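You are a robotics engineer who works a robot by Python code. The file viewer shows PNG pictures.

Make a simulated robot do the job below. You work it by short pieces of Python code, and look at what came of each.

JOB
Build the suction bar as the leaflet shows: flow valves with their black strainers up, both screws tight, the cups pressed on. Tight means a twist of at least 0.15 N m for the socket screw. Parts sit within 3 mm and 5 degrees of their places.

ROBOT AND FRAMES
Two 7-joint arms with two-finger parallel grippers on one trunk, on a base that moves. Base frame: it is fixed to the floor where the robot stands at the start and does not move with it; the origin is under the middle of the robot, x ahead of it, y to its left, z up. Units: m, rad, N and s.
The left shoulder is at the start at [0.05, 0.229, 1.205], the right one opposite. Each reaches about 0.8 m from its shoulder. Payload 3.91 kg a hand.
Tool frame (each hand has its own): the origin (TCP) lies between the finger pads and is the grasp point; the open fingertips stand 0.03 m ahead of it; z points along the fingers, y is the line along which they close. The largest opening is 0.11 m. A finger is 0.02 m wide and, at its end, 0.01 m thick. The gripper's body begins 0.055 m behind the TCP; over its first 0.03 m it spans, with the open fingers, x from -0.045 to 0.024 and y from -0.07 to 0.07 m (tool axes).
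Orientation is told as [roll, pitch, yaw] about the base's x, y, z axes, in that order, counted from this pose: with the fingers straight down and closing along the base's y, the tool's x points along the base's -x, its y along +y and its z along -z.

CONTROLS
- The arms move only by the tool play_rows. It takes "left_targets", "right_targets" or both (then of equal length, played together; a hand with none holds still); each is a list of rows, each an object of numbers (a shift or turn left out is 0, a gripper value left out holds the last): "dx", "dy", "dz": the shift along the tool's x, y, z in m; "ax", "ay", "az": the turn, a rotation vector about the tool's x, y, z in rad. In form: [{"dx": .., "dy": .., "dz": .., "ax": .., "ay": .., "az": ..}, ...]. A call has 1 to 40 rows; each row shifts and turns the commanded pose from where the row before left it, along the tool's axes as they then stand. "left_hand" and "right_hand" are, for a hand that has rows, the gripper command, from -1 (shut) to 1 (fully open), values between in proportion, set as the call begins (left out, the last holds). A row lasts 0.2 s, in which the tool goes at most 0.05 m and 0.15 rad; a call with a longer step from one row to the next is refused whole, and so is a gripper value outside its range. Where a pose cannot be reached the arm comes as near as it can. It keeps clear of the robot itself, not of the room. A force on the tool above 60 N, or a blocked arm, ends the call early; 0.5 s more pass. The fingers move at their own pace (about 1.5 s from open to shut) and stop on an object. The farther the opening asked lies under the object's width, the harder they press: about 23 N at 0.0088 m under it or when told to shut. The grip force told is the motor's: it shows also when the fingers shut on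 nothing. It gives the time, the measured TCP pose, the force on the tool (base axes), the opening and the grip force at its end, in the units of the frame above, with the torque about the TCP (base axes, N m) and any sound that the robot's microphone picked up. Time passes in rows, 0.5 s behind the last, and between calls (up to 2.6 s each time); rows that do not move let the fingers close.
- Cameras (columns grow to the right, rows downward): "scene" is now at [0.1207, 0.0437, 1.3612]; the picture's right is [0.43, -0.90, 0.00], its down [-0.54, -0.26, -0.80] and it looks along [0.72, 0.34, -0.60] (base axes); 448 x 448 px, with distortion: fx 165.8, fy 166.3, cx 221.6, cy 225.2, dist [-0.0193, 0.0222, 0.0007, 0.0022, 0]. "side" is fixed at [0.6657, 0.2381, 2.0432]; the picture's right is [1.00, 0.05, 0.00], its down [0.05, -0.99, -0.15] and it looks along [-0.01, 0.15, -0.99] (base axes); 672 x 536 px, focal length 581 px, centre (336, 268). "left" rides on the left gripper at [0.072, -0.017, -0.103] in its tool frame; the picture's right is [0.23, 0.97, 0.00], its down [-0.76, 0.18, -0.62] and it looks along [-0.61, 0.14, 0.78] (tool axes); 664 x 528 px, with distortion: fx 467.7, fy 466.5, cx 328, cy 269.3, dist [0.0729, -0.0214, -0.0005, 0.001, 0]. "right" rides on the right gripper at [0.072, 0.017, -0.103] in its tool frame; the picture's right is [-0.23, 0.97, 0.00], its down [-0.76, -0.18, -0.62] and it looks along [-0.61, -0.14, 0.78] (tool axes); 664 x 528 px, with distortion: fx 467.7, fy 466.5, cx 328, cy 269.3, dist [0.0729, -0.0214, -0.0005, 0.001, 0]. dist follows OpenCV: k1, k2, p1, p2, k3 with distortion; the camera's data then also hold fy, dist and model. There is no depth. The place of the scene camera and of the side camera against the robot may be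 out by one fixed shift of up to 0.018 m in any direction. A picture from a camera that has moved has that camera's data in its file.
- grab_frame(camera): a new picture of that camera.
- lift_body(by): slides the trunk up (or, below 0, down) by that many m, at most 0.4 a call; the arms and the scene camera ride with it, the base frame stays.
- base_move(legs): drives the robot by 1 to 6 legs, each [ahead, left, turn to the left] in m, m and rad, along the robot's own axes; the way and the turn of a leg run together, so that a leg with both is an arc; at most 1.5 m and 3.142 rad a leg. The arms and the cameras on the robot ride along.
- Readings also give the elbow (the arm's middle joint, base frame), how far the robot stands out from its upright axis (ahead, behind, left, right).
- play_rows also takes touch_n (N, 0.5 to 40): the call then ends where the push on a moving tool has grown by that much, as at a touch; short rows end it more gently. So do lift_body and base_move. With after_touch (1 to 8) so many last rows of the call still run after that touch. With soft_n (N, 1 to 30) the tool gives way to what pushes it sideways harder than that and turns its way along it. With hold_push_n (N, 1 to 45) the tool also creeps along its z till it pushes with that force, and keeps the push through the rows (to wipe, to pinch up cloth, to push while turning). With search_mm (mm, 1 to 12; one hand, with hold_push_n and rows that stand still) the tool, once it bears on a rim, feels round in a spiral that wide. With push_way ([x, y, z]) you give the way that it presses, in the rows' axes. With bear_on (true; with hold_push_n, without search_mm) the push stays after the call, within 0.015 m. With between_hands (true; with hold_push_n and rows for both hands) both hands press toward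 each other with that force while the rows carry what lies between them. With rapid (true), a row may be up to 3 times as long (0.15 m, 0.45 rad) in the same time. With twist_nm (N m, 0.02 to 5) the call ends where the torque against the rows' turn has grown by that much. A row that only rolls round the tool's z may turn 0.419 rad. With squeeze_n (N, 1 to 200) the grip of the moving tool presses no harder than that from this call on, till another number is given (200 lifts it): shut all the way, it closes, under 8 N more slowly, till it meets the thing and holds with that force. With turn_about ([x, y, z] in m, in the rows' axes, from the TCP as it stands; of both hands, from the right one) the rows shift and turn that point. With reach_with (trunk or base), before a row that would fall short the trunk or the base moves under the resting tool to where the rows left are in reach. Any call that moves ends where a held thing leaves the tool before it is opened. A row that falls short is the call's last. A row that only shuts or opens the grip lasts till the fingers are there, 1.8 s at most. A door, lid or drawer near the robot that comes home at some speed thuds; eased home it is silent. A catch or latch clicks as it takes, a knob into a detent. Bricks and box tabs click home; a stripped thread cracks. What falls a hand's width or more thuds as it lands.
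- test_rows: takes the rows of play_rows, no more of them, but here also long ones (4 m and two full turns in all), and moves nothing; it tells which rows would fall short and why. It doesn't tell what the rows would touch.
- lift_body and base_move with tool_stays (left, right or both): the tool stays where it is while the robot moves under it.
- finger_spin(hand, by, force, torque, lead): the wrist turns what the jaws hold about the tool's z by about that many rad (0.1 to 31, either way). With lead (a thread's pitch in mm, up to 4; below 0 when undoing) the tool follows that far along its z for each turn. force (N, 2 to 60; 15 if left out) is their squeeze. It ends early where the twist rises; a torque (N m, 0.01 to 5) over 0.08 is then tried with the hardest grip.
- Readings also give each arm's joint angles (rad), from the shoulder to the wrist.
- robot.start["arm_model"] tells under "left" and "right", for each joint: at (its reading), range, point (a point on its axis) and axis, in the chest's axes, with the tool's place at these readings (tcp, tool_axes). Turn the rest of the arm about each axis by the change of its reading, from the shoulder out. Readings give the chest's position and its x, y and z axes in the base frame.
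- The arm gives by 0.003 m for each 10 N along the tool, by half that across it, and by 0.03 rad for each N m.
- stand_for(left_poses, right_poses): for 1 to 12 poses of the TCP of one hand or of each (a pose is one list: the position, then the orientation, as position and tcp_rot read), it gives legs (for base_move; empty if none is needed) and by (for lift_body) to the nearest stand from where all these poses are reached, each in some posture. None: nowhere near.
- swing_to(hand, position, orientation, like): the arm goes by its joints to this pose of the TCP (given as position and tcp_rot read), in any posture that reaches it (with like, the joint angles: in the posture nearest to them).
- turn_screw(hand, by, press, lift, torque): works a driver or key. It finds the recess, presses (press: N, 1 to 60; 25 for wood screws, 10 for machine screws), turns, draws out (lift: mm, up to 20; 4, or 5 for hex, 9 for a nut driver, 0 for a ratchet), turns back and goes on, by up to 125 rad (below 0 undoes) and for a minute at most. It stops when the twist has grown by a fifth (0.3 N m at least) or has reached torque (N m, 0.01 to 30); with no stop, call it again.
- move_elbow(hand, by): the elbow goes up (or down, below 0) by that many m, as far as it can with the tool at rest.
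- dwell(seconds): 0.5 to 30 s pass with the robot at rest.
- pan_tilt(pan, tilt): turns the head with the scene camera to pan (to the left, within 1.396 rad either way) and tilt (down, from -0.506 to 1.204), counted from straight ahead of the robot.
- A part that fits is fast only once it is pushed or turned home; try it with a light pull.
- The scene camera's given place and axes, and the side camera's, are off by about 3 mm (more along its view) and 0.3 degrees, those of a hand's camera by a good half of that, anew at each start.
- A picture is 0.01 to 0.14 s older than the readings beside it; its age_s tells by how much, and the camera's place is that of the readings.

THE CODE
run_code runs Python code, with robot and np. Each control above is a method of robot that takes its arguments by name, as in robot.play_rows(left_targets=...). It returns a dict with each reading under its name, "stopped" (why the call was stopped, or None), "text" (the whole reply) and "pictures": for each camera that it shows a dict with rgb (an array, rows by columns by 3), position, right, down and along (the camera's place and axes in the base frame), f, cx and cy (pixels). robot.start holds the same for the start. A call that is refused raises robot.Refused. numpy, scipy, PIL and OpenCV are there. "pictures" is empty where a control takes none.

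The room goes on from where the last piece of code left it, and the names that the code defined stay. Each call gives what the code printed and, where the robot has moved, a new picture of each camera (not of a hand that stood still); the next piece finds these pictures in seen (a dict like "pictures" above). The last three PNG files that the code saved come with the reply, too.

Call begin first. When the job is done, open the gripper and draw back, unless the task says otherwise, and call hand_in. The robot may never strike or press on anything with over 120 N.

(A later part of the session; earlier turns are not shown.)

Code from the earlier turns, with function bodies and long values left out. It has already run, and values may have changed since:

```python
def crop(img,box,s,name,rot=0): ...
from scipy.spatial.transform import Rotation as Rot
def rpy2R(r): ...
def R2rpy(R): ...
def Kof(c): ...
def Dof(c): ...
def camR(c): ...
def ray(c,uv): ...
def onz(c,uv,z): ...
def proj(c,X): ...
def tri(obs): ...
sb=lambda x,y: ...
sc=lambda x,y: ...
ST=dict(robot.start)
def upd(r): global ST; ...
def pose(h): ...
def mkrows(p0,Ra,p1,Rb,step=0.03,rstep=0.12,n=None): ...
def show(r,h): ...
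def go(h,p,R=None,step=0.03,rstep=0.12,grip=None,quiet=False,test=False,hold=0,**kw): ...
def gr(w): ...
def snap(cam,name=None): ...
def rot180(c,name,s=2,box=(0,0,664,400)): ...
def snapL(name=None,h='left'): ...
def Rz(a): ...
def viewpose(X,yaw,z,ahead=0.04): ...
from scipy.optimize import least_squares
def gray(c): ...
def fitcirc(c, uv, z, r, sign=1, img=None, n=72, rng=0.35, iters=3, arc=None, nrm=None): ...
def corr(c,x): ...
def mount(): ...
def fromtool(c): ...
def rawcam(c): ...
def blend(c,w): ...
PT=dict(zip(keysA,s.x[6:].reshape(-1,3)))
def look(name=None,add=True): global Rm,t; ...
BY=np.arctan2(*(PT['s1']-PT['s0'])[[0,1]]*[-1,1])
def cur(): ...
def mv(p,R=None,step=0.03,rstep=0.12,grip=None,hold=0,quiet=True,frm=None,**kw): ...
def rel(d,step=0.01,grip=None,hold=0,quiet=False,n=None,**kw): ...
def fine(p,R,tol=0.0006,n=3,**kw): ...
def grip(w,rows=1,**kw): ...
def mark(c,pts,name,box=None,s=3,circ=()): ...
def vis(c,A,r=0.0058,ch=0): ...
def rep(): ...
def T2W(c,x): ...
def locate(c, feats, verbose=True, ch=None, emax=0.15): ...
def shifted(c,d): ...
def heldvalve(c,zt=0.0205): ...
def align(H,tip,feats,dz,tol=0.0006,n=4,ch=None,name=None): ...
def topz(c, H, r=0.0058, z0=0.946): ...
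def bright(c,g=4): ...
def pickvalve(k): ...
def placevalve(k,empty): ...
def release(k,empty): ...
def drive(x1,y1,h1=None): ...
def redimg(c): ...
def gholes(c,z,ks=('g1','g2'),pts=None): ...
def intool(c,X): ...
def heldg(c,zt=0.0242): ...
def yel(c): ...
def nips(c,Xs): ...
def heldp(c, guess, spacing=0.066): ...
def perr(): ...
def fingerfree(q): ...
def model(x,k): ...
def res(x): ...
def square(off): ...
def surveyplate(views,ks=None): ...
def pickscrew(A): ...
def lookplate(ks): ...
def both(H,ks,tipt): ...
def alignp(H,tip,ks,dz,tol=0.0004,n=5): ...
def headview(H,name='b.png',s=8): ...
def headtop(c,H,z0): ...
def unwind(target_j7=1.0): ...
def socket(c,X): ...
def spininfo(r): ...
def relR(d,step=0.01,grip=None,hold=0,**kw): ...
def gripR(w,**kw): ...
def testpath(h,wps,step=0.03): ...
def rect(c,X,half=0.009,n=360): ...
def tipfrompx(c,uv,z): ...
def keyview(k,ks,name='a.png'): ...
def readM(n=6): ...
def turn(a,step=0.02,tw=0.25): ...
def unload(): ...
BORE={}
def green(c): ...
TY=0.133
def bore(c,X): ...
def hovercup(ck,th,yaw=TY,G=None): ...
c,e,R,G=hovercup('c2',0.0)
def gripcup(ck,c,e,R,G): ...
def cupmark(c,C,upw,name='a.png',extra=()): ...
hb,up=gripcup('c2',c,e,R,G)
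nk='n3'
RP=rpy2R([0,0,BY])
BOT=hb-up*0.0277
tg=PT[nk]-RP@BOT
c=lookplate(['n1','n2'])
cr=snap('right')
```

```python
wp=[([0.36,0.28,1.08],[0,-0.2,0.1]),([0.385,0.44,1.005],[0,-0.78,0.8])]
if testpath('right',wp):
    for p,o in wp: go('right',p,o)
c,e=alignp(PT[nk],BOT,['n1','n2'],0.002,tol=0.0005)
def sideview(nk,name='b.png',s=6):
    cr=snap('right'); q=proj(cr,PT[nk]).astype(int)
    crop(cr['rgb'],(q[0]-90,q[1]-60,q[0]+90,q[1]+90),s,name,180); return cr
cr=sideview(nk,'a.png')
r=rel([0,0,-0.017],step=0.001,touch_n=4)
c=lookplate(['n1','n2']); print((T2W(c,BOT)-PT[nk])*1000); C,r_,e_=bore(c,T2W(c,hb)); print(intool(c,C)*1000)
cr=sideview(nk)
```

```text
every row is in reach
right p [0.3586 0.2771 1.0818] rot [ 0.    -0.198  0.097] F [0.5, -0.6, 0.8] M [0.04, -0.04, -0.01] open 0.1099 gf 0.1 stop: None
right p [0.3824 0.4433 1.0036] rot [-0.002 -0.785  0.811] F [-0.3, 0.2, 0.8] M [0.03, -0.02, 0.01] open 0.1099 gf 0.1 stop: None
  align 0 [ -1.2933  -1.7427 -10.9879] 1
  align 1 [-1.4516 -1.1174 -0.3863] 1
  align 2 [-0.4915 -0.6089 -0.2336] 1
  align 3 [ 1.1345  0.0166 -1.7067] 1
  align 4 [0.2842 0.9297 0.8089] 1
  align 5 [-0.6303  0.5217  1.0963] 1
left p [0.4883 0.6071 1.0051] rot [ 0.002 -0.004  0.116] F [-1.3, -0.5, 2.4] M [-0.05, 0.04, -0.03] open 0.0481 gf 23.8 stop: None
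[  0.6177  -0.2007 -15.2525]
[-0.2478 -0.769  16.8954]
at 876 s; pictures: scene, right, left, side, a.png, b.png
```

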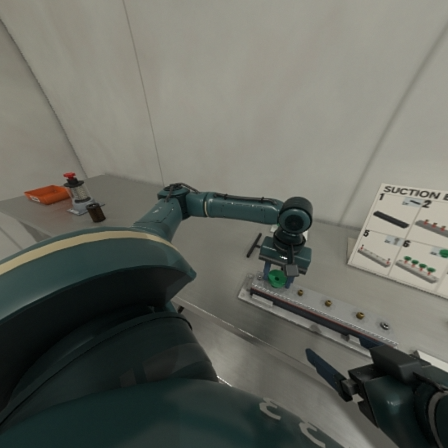

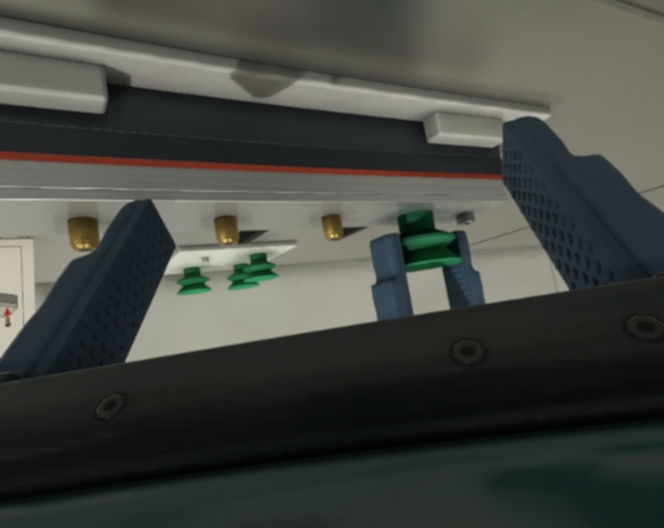

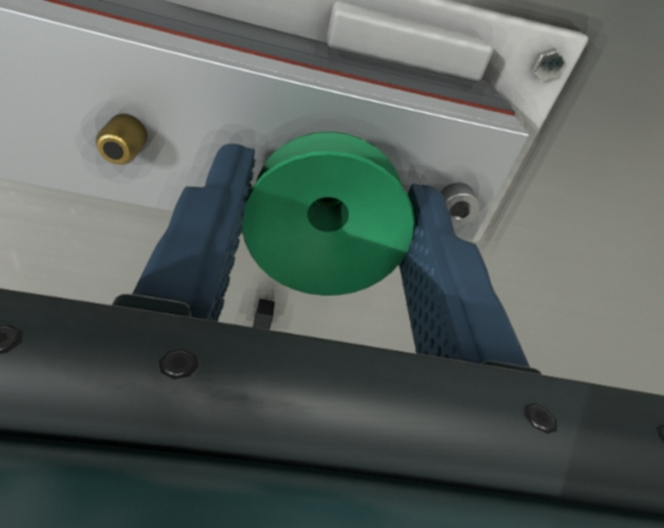

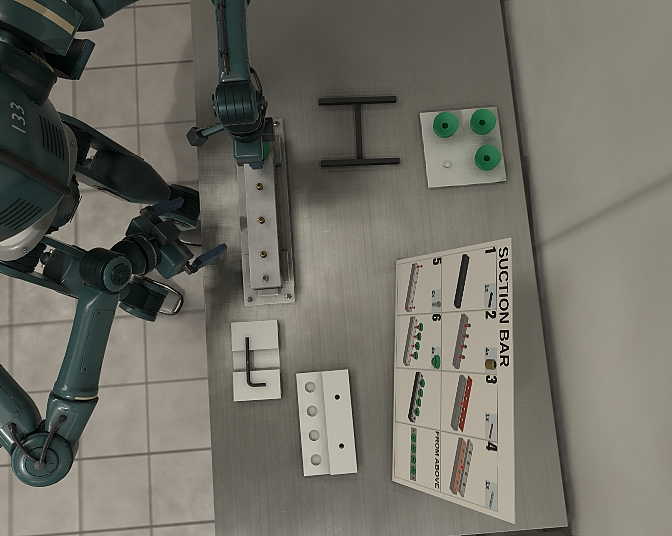

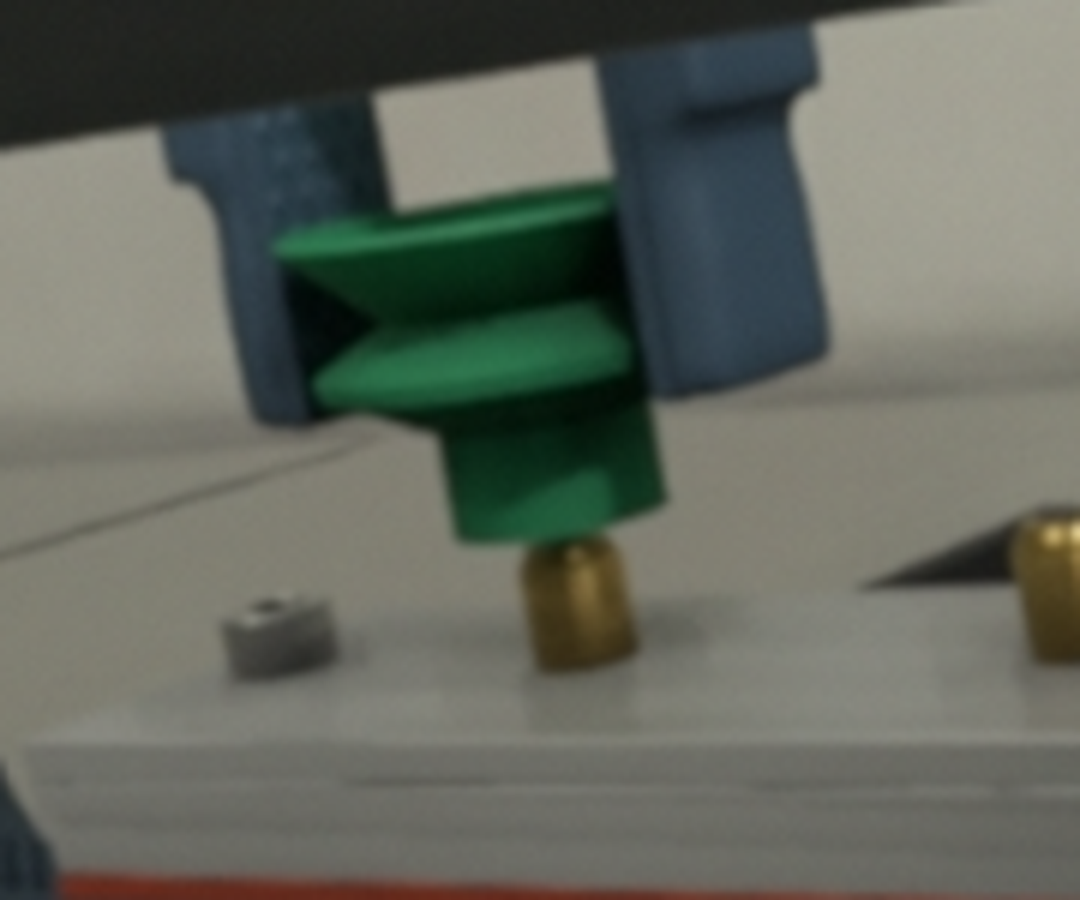

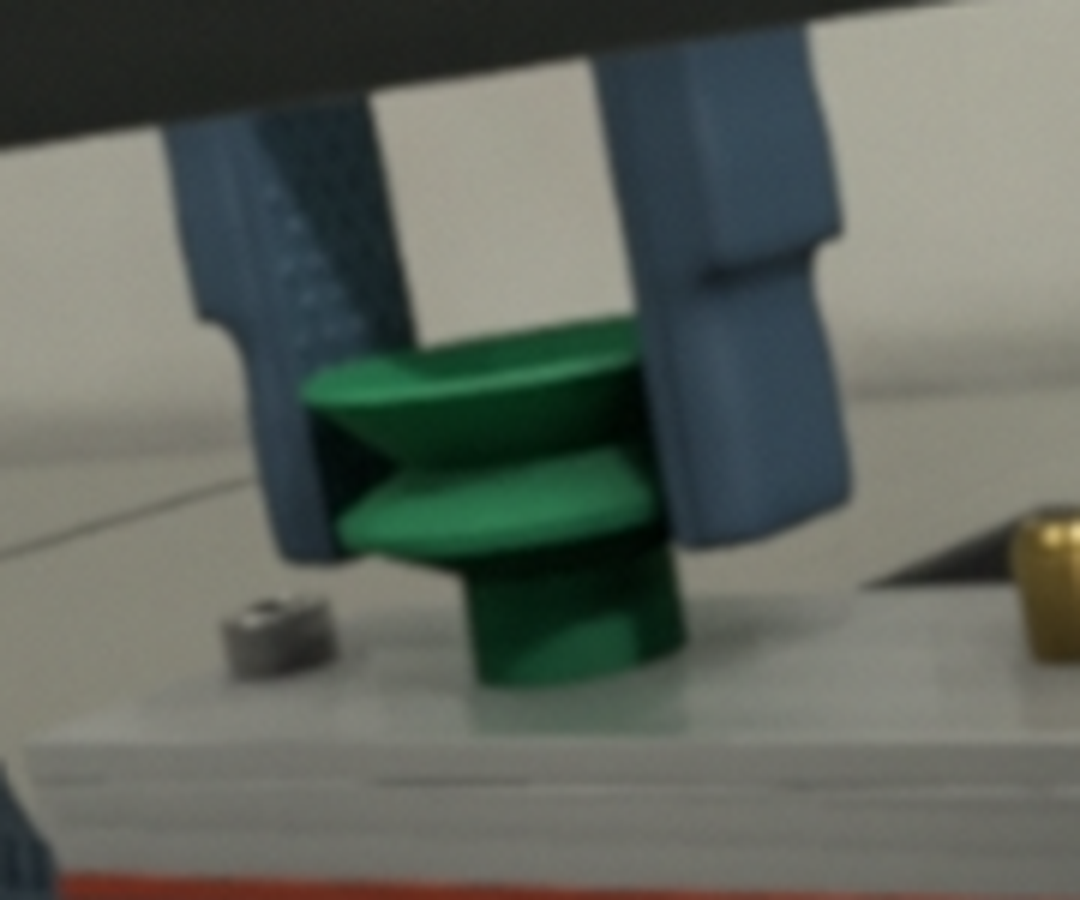

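```python
def extra(r):
    return [l for l in r['text'].split('\n') if not l.startswith(('left_','right_','chest','head','trunk','robot','stands','clock','left joints','right joints'))]
r=upd(robot.play_rows(left_targets=[{}]*12,hold_push_n=15)); show(r,'left'); print(extra(r))
c=lookplate(['n1','n2']); print((T2W(c,BOT)-PT[nk])*1000); C,r_,e_=bore(c,T2W(c,hb)); print(intool(c,C)*1000)
cr=sideview(nk,'a.png')
for i in range(8):
    r=rel([0,0,0.001],step=0.0005,hold=2,quiet=True); F=r.get('left_mean force',r['left_ft_force']); print(r['left_position'][2],F,extra(r))
    if F[2]<-2.5: break
cr=sideview(nk)
```

```text
left p [0.4881 0.607  1.005 ] rot [-0.003 -0.009  0.116] F [-2.5, 1.2, 14.9] M [-0.17, 0.0, -0.02] open 0.0481 gf 22.6 stop: None
['heard: snap']
[  0.5177  -0.5068 -15.0912]
[-0.3151 -0.7815 16.8955]
1.005 [-1.83, -1.75, 10.37] []
1.005 [-1.39, -1.94, 10.03] []
1.005 [-2.91, -0.67, 5.87] []
1.005 [-2.39, -0.22, 4.11] []
1.005 [-2.15, -0.84, 2.02] []
1.005 [-1.2, -3.39, -0.57] []
1.005 [-0.82, -3.26, -2.73] []
at 885 s; pictures: scene, side, a.png, b.png
```

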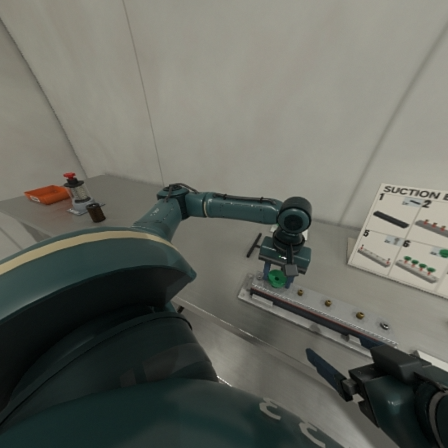

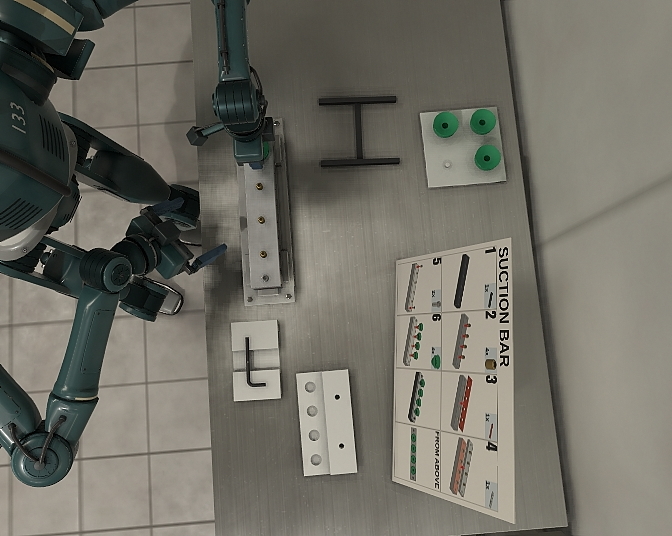

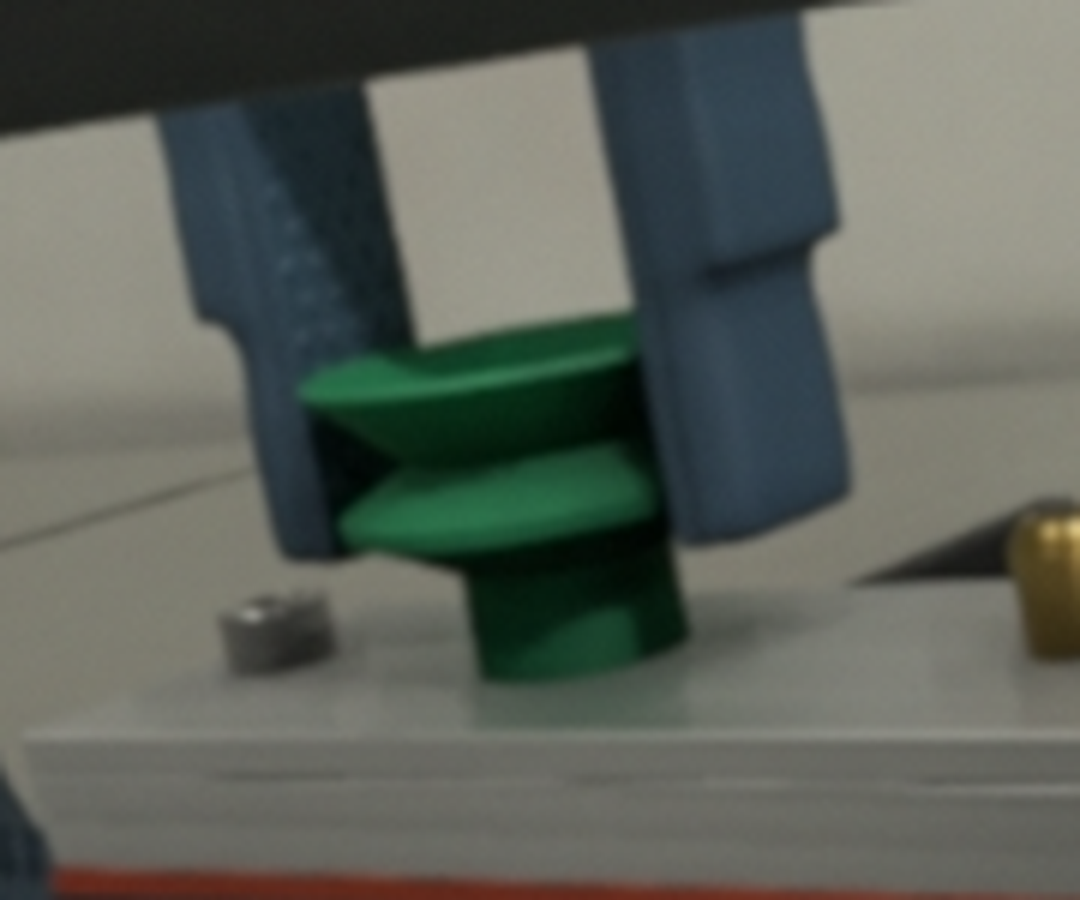

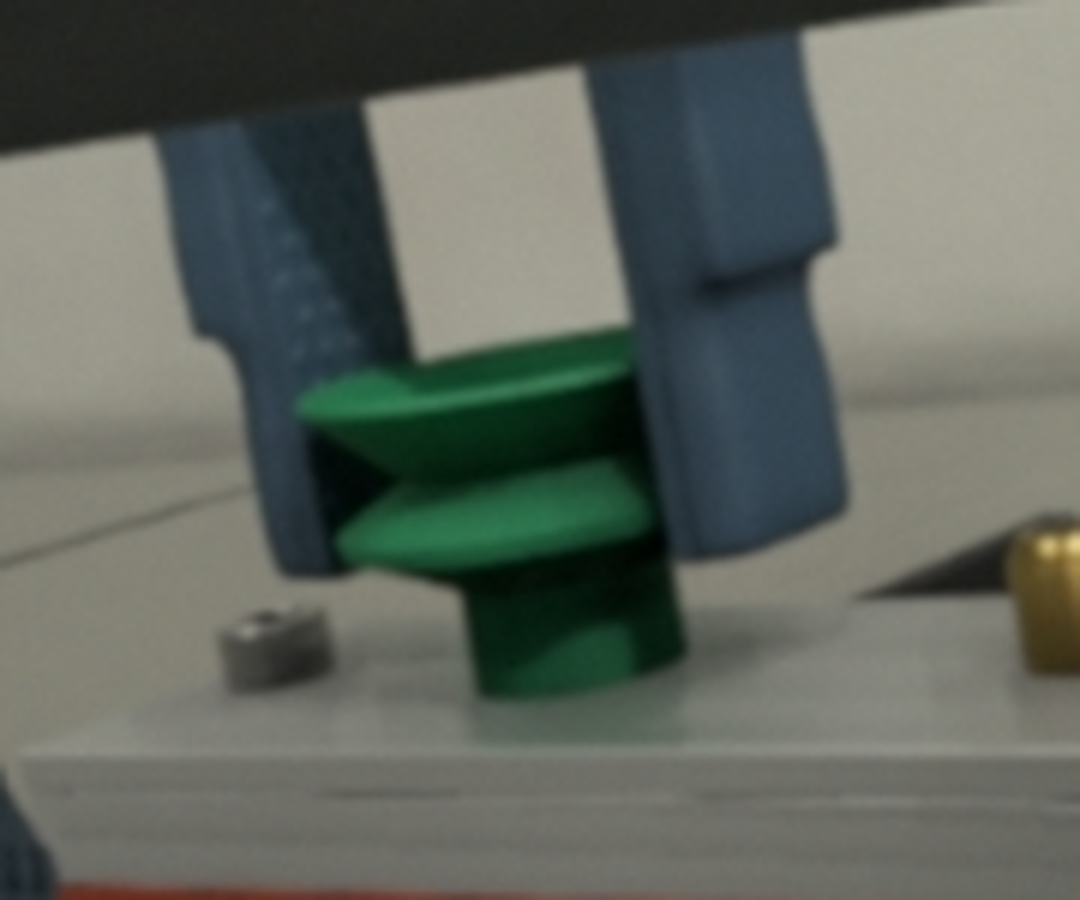

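```python
rel([0,0,-0.0012],quiet=True)
grip(0.062); rel([0,0,0.06],step=0.008)
cr=sideview(nk,'b.png')
mv([0.56,0.74,1.09],[0,0,0.2])
drive(*ST['robot x, y, heading'][:2],-0.937)
mv([0.75,0.60,1.06],[0,0,0])
c,e,R,G=hovercup('c0',0.0)
res_=gripcup('c0',c,e,R,G)
if res_: hb,up=res_
```

```text
left p [0.4885 0.6076 1.0049] rot [0.002 0.001 0.118] F [-0.1, 0.0, 0.2] M [0.03, 0.04, -0.02] open 0.0622 gf 0.1 stop: None
left p [0.4889 0.6089 1.0643] rot [ 0.002 -0.001  0.118] F [-0.3, -0.3, -0.1] M [-0.01, 0.01, 0.0] open 0.0622 gf 0.1 stop: None
base [0.0543, 0.5251, -0.929] None
   [  0.6606   2.9185 -32.9039] 0.0063 0.021
   [  0.4049   0.9766 -33.0546] 0.0062 0.021
   [  0.2887   1.0104 -33.0568] 0.0062 0.015
left p [0.8539 0.6953 0.9509] rot [ 0.001 -0.002  0.138] F [-0.7, 0.5, 0.1] M [-0.04, 0.0, -0.01] open 0.0622 gf 0.0 stop: None
  before [ 0.8236 -2.058  15.9245] [ 0.0028 -0.0002  0.1371]
left p [0.8552 0.694  0.9525] rot [0.002 0.001 0.136] F [0.4, -0.8, 0.5] M [0.01, 0.02, -0.01] open 0.0482 gf 22.6 stop: None
left p [0.8552 0.694  0.9525] rot [0.002 0.    0.138] F [-0.1, -0.6, 0.4] M [-0.01, -0.06, 0.0] open 0.0482 gf 22.3 stop: None
  gripped [ 0.5765 -1.0091 16.3402] [ 0.0004  0.0031 -1.    ]
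left p [0.8567 0.6944 1.009 ] rot [0.001 0.    0.137] F [0.6, 0.4, -0.9] M [0.01, 0.0, -0.02] open 0.0482 gf 22.8 stop: None
  lifted [ 0.5642 -1.0022 16.3402] 0.006229671035609879 0.019674583950689793
at 905 s; pictures: scene, right, left, side, b.png, a.png
```

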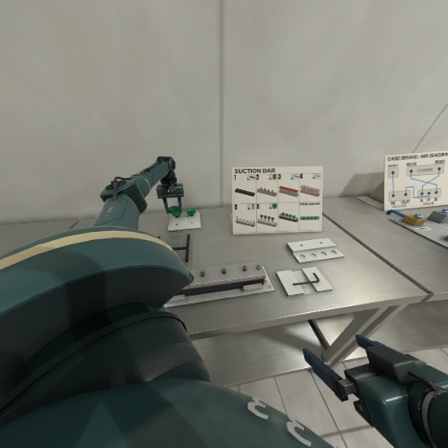

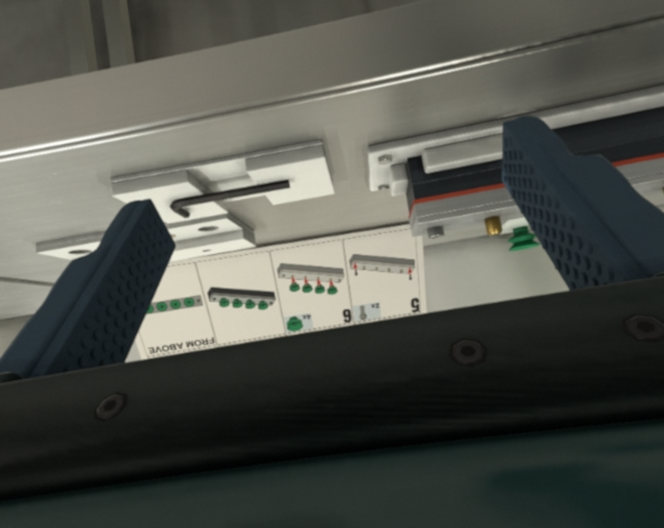

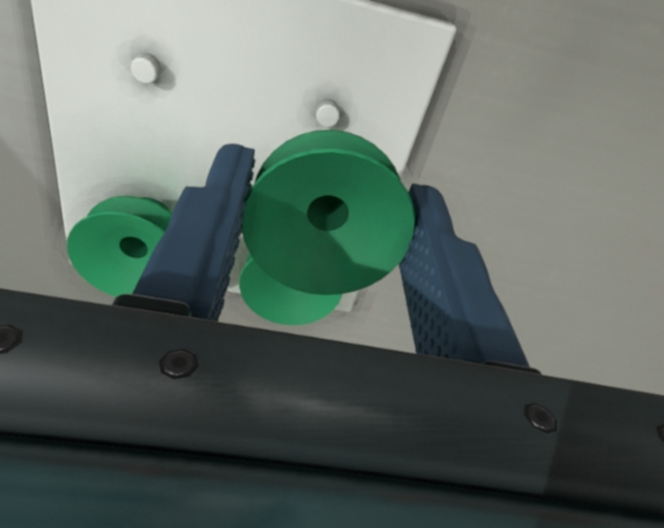

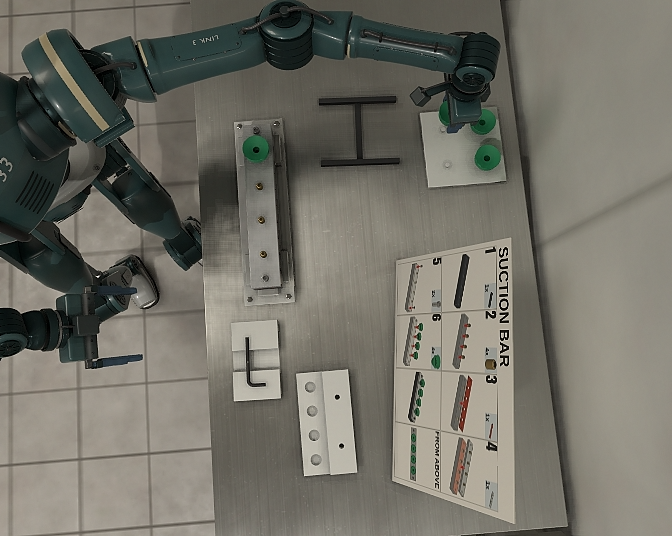

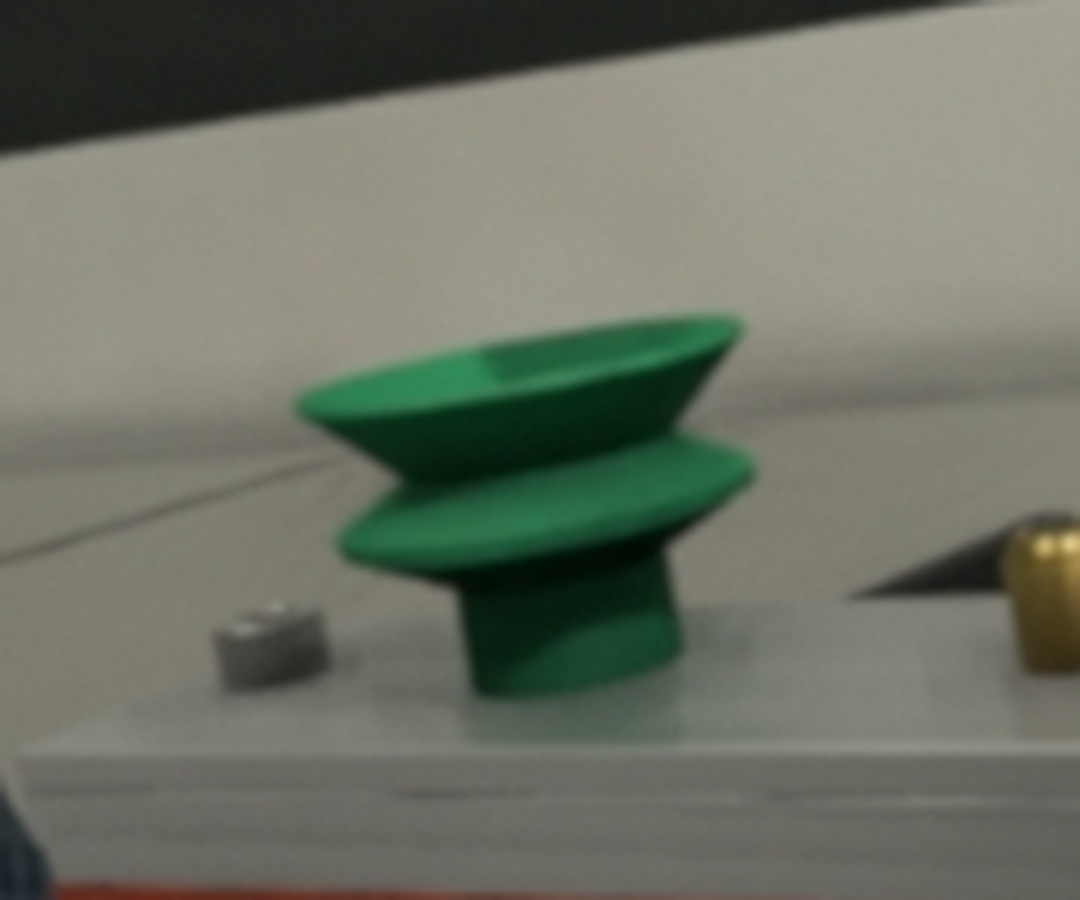

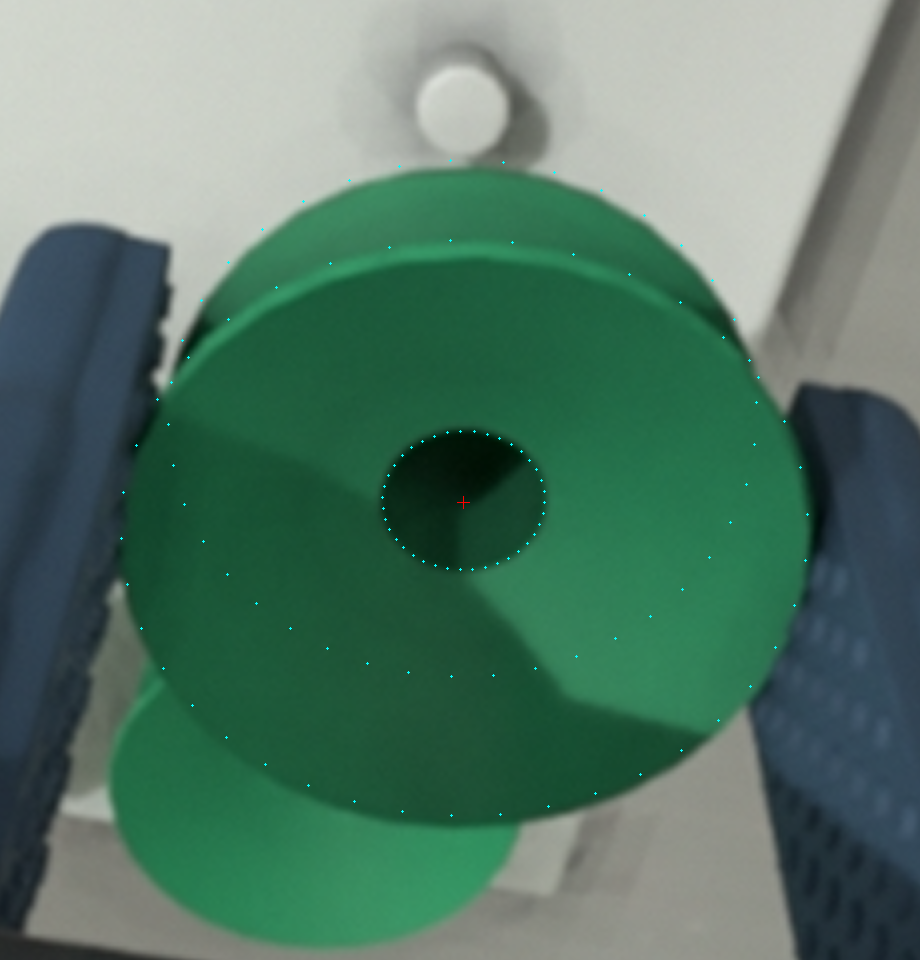

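```python
mv([0.75,0.60,1.08],[0,0,-0.3]); mv([0.62,0.38,1.09],[0,0,-1.2])
drive(*ST['robot x, y, heading'][:2],-0.32)
nk='n2'; RP=rpy2R([0,0,BY-np.pi/2]); BOT=hb-up*0.0277
tg=PT[nk]-RP@BOT
def hovernip(nk,RP,BOT,ks):
    tg=PT[nk]-RP@BOT
    if not testpath('left',[(tg+[0,0,0.05],RP),(tg-[0,0,0.016],RP)]): return None
    mv(tg+[0,0,0.05],RP,step=0.02)
    mv(tg+[0,0,0.014],RP,step=0.005,touch_n=3)
    mv(tg+[0,0,0.006],RP,step=0.004,touch_n=3)
    c,e=alignp(PT[nk],BOT,ks,0.003,tol=0.0006,n=3)
    print(R2rpy(c['R']),ST['left_joint angles'])
    return c
c=hovernip(nk,RP,BOT,['n1'])
cr=sideview(nk,'a.png')
```

```text
base [0.0534, 0.5202, -0.332] None
every row is in reach
no features
  align 0 [ 1.7214 -0.9031 -2.0826] None
no features
  align 1 [0.3073 0.1976 0.6459] None
[-0.0003 -0.0002 -1.4552] [1.375, 0.771, -1.333, 1.976, 1.482, -1.717, 0.059]
at 917 s; pictures: scene, right, left, side, a.png
```

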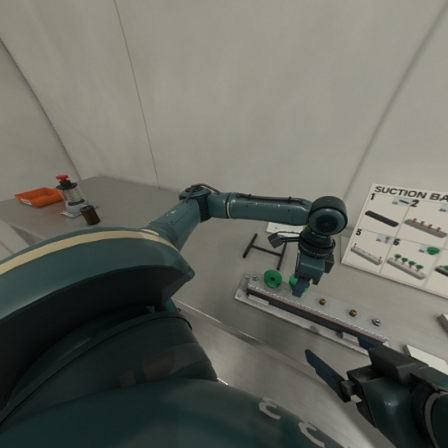

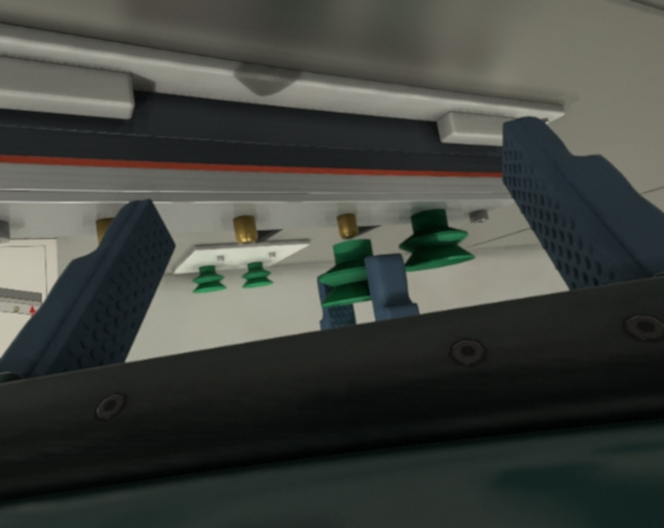

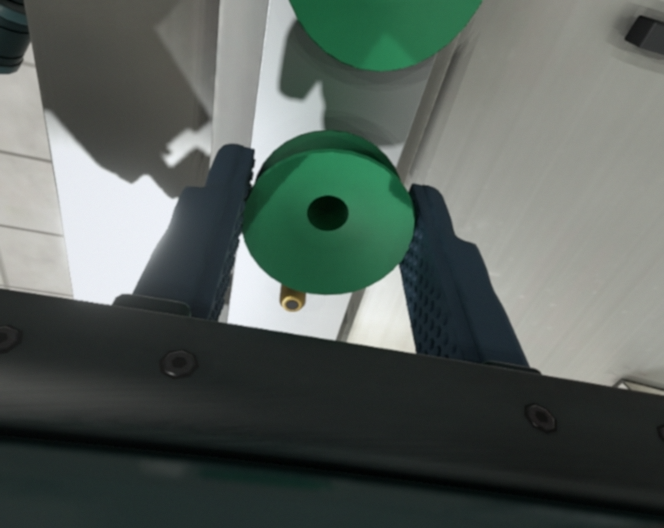

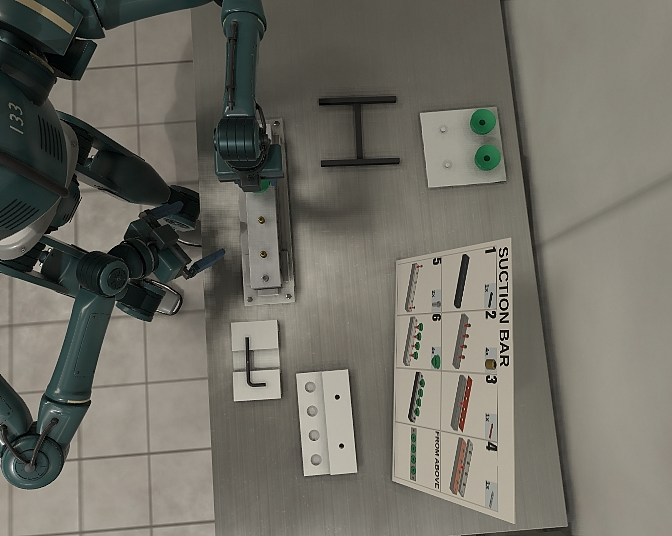

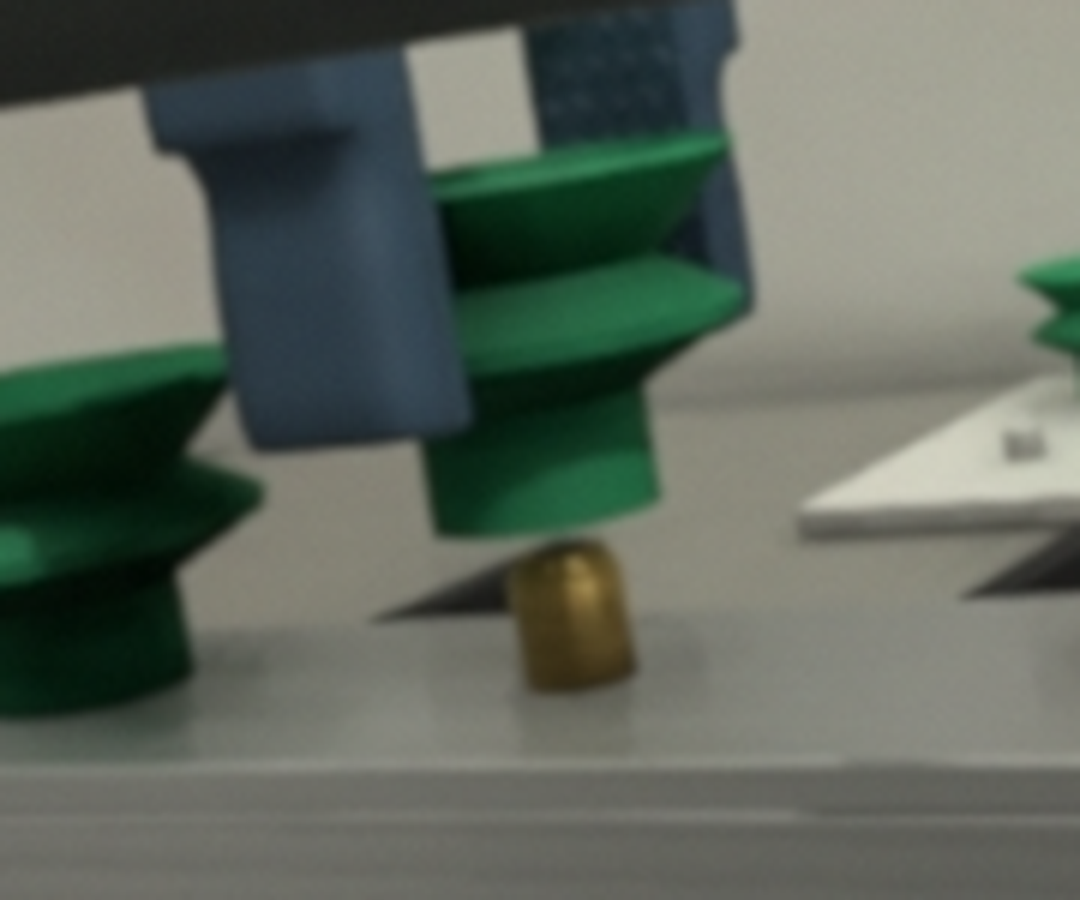

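```python
def lookplate(ks):
    c=look(); ob=[]
    for k in ks:
        X=PT[k]; q=proj(c,X)
        if not(20<q[0]<644 and 15<q[1]<280+0.14*(q[0]-100)+12): continue
        if k[0]=='h': C,r_,q,e=fitcirc(c,q,X[2],0.0046,n=36)
        else: C,r_,q,e=fitcirc(c,q,X[2],0.0024,img=yel(c),n=36,rng=0.5,iters=4)
        if e<0.13 and np.linalg.norm(C-X)<0.004 and 0.0017<r_: ob.append((X,q))
    if not ob: return c
    f=lambda d: np.r_[np.concatenate([proj(shifted(c,d),X)-q for X,q in ob])/0.4,d/0.0006]
    d=least_squares(f,np.zeros(3),x_scale=0.001).x; c=shifted(c,d); c['nf']=len(ob); c['d']=d; return c
c,e=alignp(PT[nk],BOT,['n1'],0.002,tol=0.0005,n=3)
def presscup(nk,BOT,hb,ks,way=None):
    c=lookplate(ks); h=(T2W(c,BOT)-PT[nk])[2]
    r=rel([0,0,-(h+0.0155)],step=0.001,touch_n=5)
    c=lookplate(ks); d=T2W(c,BOT)-PT[nk]; C,r_,e_=bore(c,T2W(c,hb)); print('down',d*1000,'in hand',(intool(c,C)-hb)*1000)
    if d[2]>-0.012: return False
    kw={} if way is None else {'push_way':[float(x) for x in way]}
    r=upd(robot.play_rows(left_targets=[{}]*12,hold_push_n=15,**kw)); show(r,'left'); print(extra(r))
    snapped=any('snap' in l for l in extra(r))
    c=lookplate(ks); print('pressed',(T2W(c,BOT)-PT[nk])*1000)
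    for i in range(12):
        r=rel([0,0,0.001],step=0.0005,hold=2,quiet=True); F=r.get('left_mean force',r['left_ft_force'])
        if F[2]<-2.0 or r['left_position'][2]>c['p'][2]+0.004: break
    print('pull',F,r['left_position'][2],extra(r))
    rel([0,0,-0.001],quiet=True)
    return snapped and F[2]<-2.0
ok=presscup(nk,BOT,hb,['n1']); print(ok)
if ok: grip(0.062); rel([0,0,0.06],step=0.008)
cr=sideview(nk)
```

```text
align 0 [-0.5231 -0.7896  0.3624] 1
  align 1 [ 0.4472 -0.6697 -0.228 ] 1
  align 2 [ 0.6943 -0.9814  0.6137] 1
  align 3 [ 0.3107 -0.3998  0.5564] 1
left p [0.4976 0.5417 1.0042] rot [ 0.007  0.    -1.454] F [0.7, 2.0, 2.9] M [0.02, -0.22, -0.04] open 0.0482 gf 22.6 stop: None
down [ -0.1825  -0.2917 -14.9987] in hand [-0.048  -0.0102 -0.0001]
left p [0.4976 0.5416 1.0042] rot [ 0.007 -0.002 -1.454] F [-0.7, 3.7, 15.5] M [0.07, -0.11, 0.02] open 0.0482 gf 23.0 stop: None
[]
pressed [ -0.4218   0.5125 -14.7373]
pull [2.05, 1.42, -2.52] 1.0042 []
False
at 933 s; pictures: scene, left, side, b.png
```

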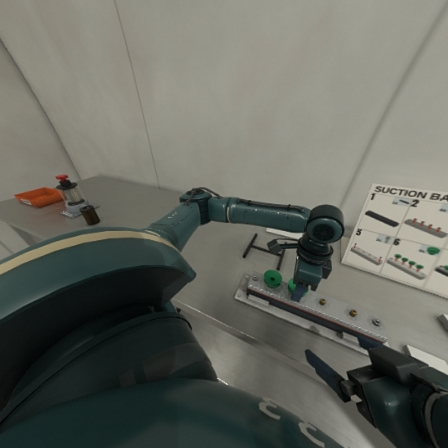

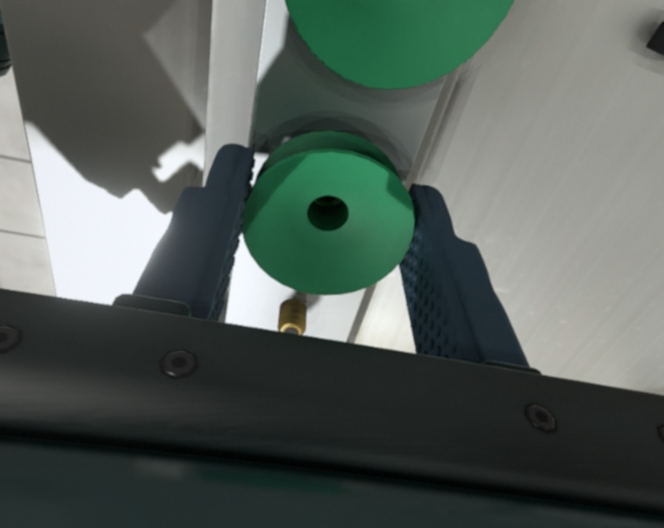

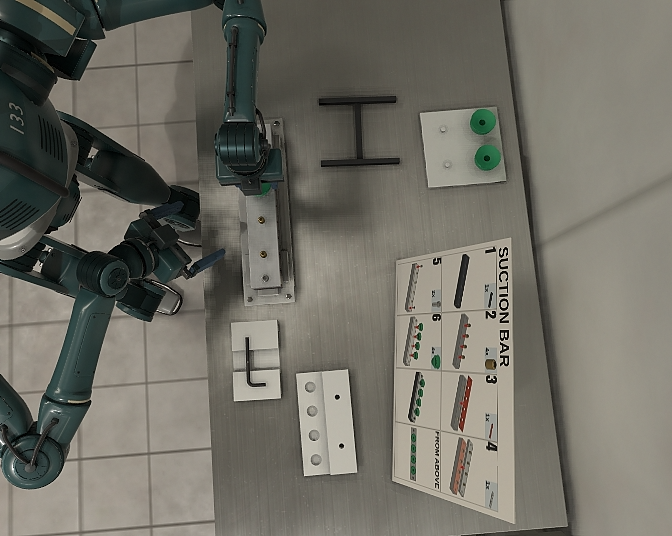

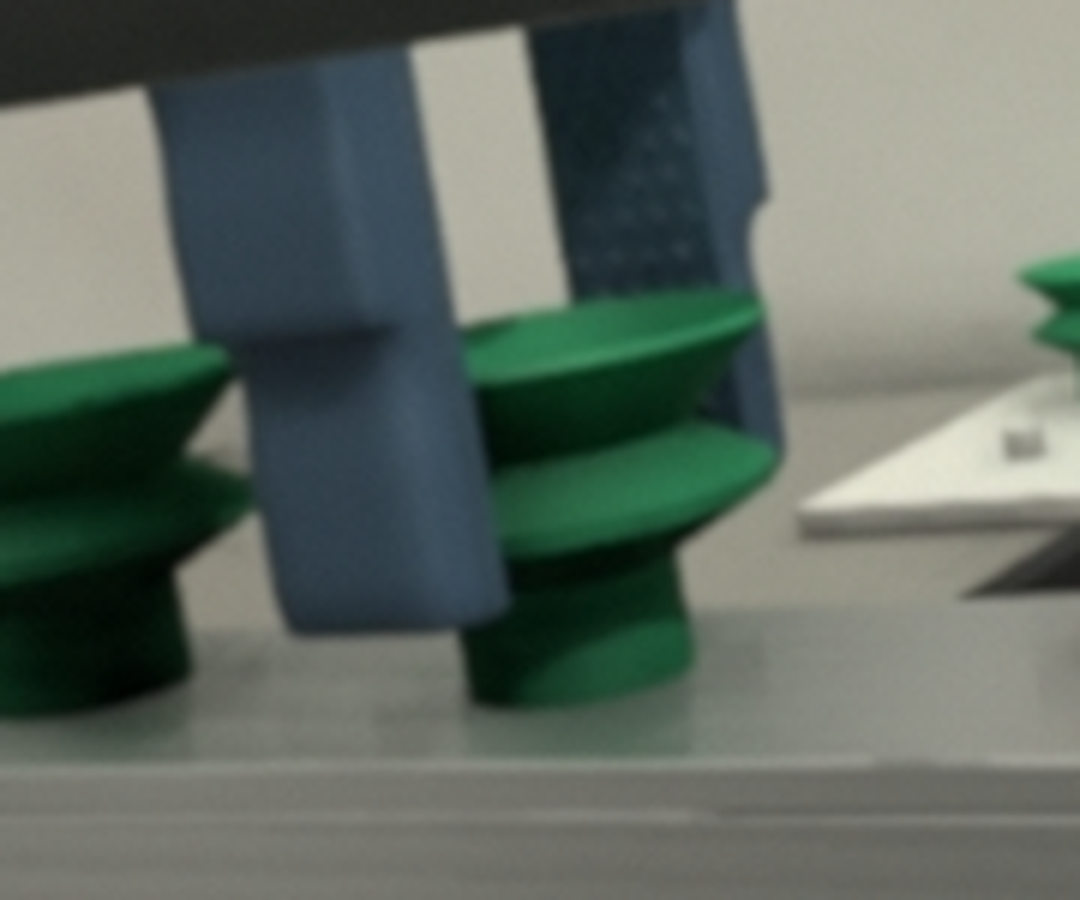

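```python
_upd=upd
def upd(r):
    for l in r.get('text','').split('\n'):
        if l.startswith('heard'): print('  >>',l)
    return _upd(r)
r=upd(robot.play_rows(left_targets=[{}]*12,hold_push_n=20)); show(r,'left')
def pulltest(fmax=4.0):
    z0=ST['left_position'][2]
    for i in range(18):
        F=np.array(ST.get('left_mean force',ST['left_ft_force']))
        r=rel([np.clip(F[0]*0.0001,-0.0004,0.0004),np.clip(F[1]*0.0001,-0.0004,0.0004),0.001 if F[2]>0 else 0.0006],step=0.0006,hold=3,quiet=True); F=r['left_mean force']
        if F[2]<1: print('   ',F,r['left_position'][2])
        if F[2]<-fmax or r['left_position'][2]>z0+0.004: break
    return F[2]<-fmax
print(pulltest())
```

```text
left p [0.4975 0.5415 1.0041] rot [ 0.009 -0.004 -1.454] F [1.3, 4.6, 17.6] M [0.05, -0.06, -0.02] open 0.0482 gf 23.0 stop: None
    [-0.42, -3.49, -0.46] 1.0041
    [-0.26, -0.37, 0.27] 1.0041
    [0.89, -2.55, -2.9] 1.0041
    [-1.07, -0.88, -5.86] 1.0041
True
at 949 s; pictures: scene, side
```

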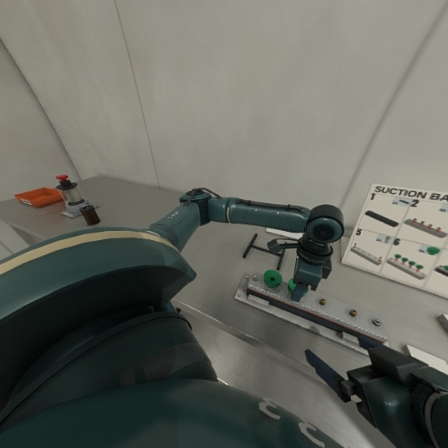

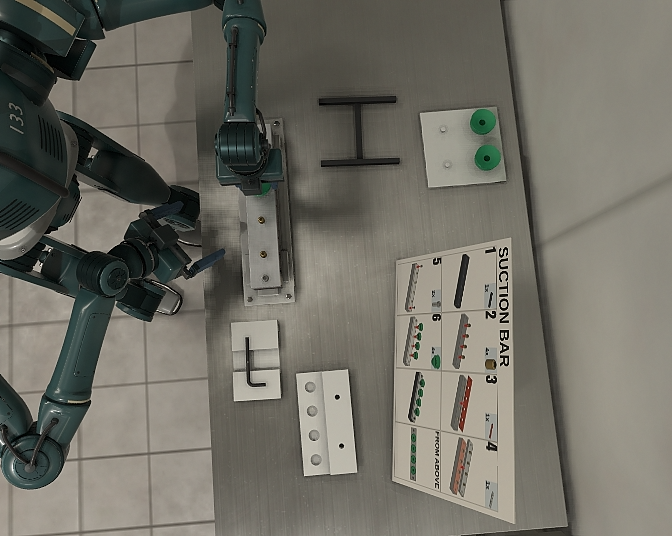

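```python
rel([0,0,-0.002],quiet=True)
grip(0.062); rel([0,0,0.07],step=0.008)
cr=sideview(nk,'b.png')
mv([0.56,0.72,1.09],[0,0,-0.2])
drive(*ST['robot x, y, heading'][:2],-0.97)
TH=0.38; GL=np.array([0.008*np.sin(TH),-0.0007,0.010+0.008*np.cos(TH)])
mv([0.75,0.60,1.06],[0,-0.2,0])
R=rpy2R([0,-TH,0.05]); tg=BORE['c3']-R@GL
if testpath('left',[(tg+[-0.02,0,0.065],R),(tg+[0,0,0.035],R),(tg,R),(tg+[0,0,0.057],R)]):
    c,e,R,G=hovercup('c3',TH,0.05,GL); print(ST['left_joint angles'])
```

```text
left p [0.4969 0.5414 1.0032] rot [ 0.005  0.002 -1.453] F [0.3, 0.3, 0.4] M [-0.02, 0.04, 0.0] open 0.0624 gf 0.0 stop: None
left p [0.4972 0.5427 1.0755] rot [ 0.005  0.002 -1.453] F [0.2, -0.3, -0.2] M [-0.01, 0.03, -0.01] open 0.0624 gf 0.0 stop: None
base [0.0522, 0.5243, -0.969] None
every row is in reach
   [  2.0061   3.1078 -35.358 ] 0.0062 0.017
   [  0.1035   0.1737 -35.1928] 0.0062 0.021
[1.267, 1.267, -1.201, 0.586, 1.328, -1.183, 0.347]
at 963 s; pictures: scene, right, left, side, b.png
```

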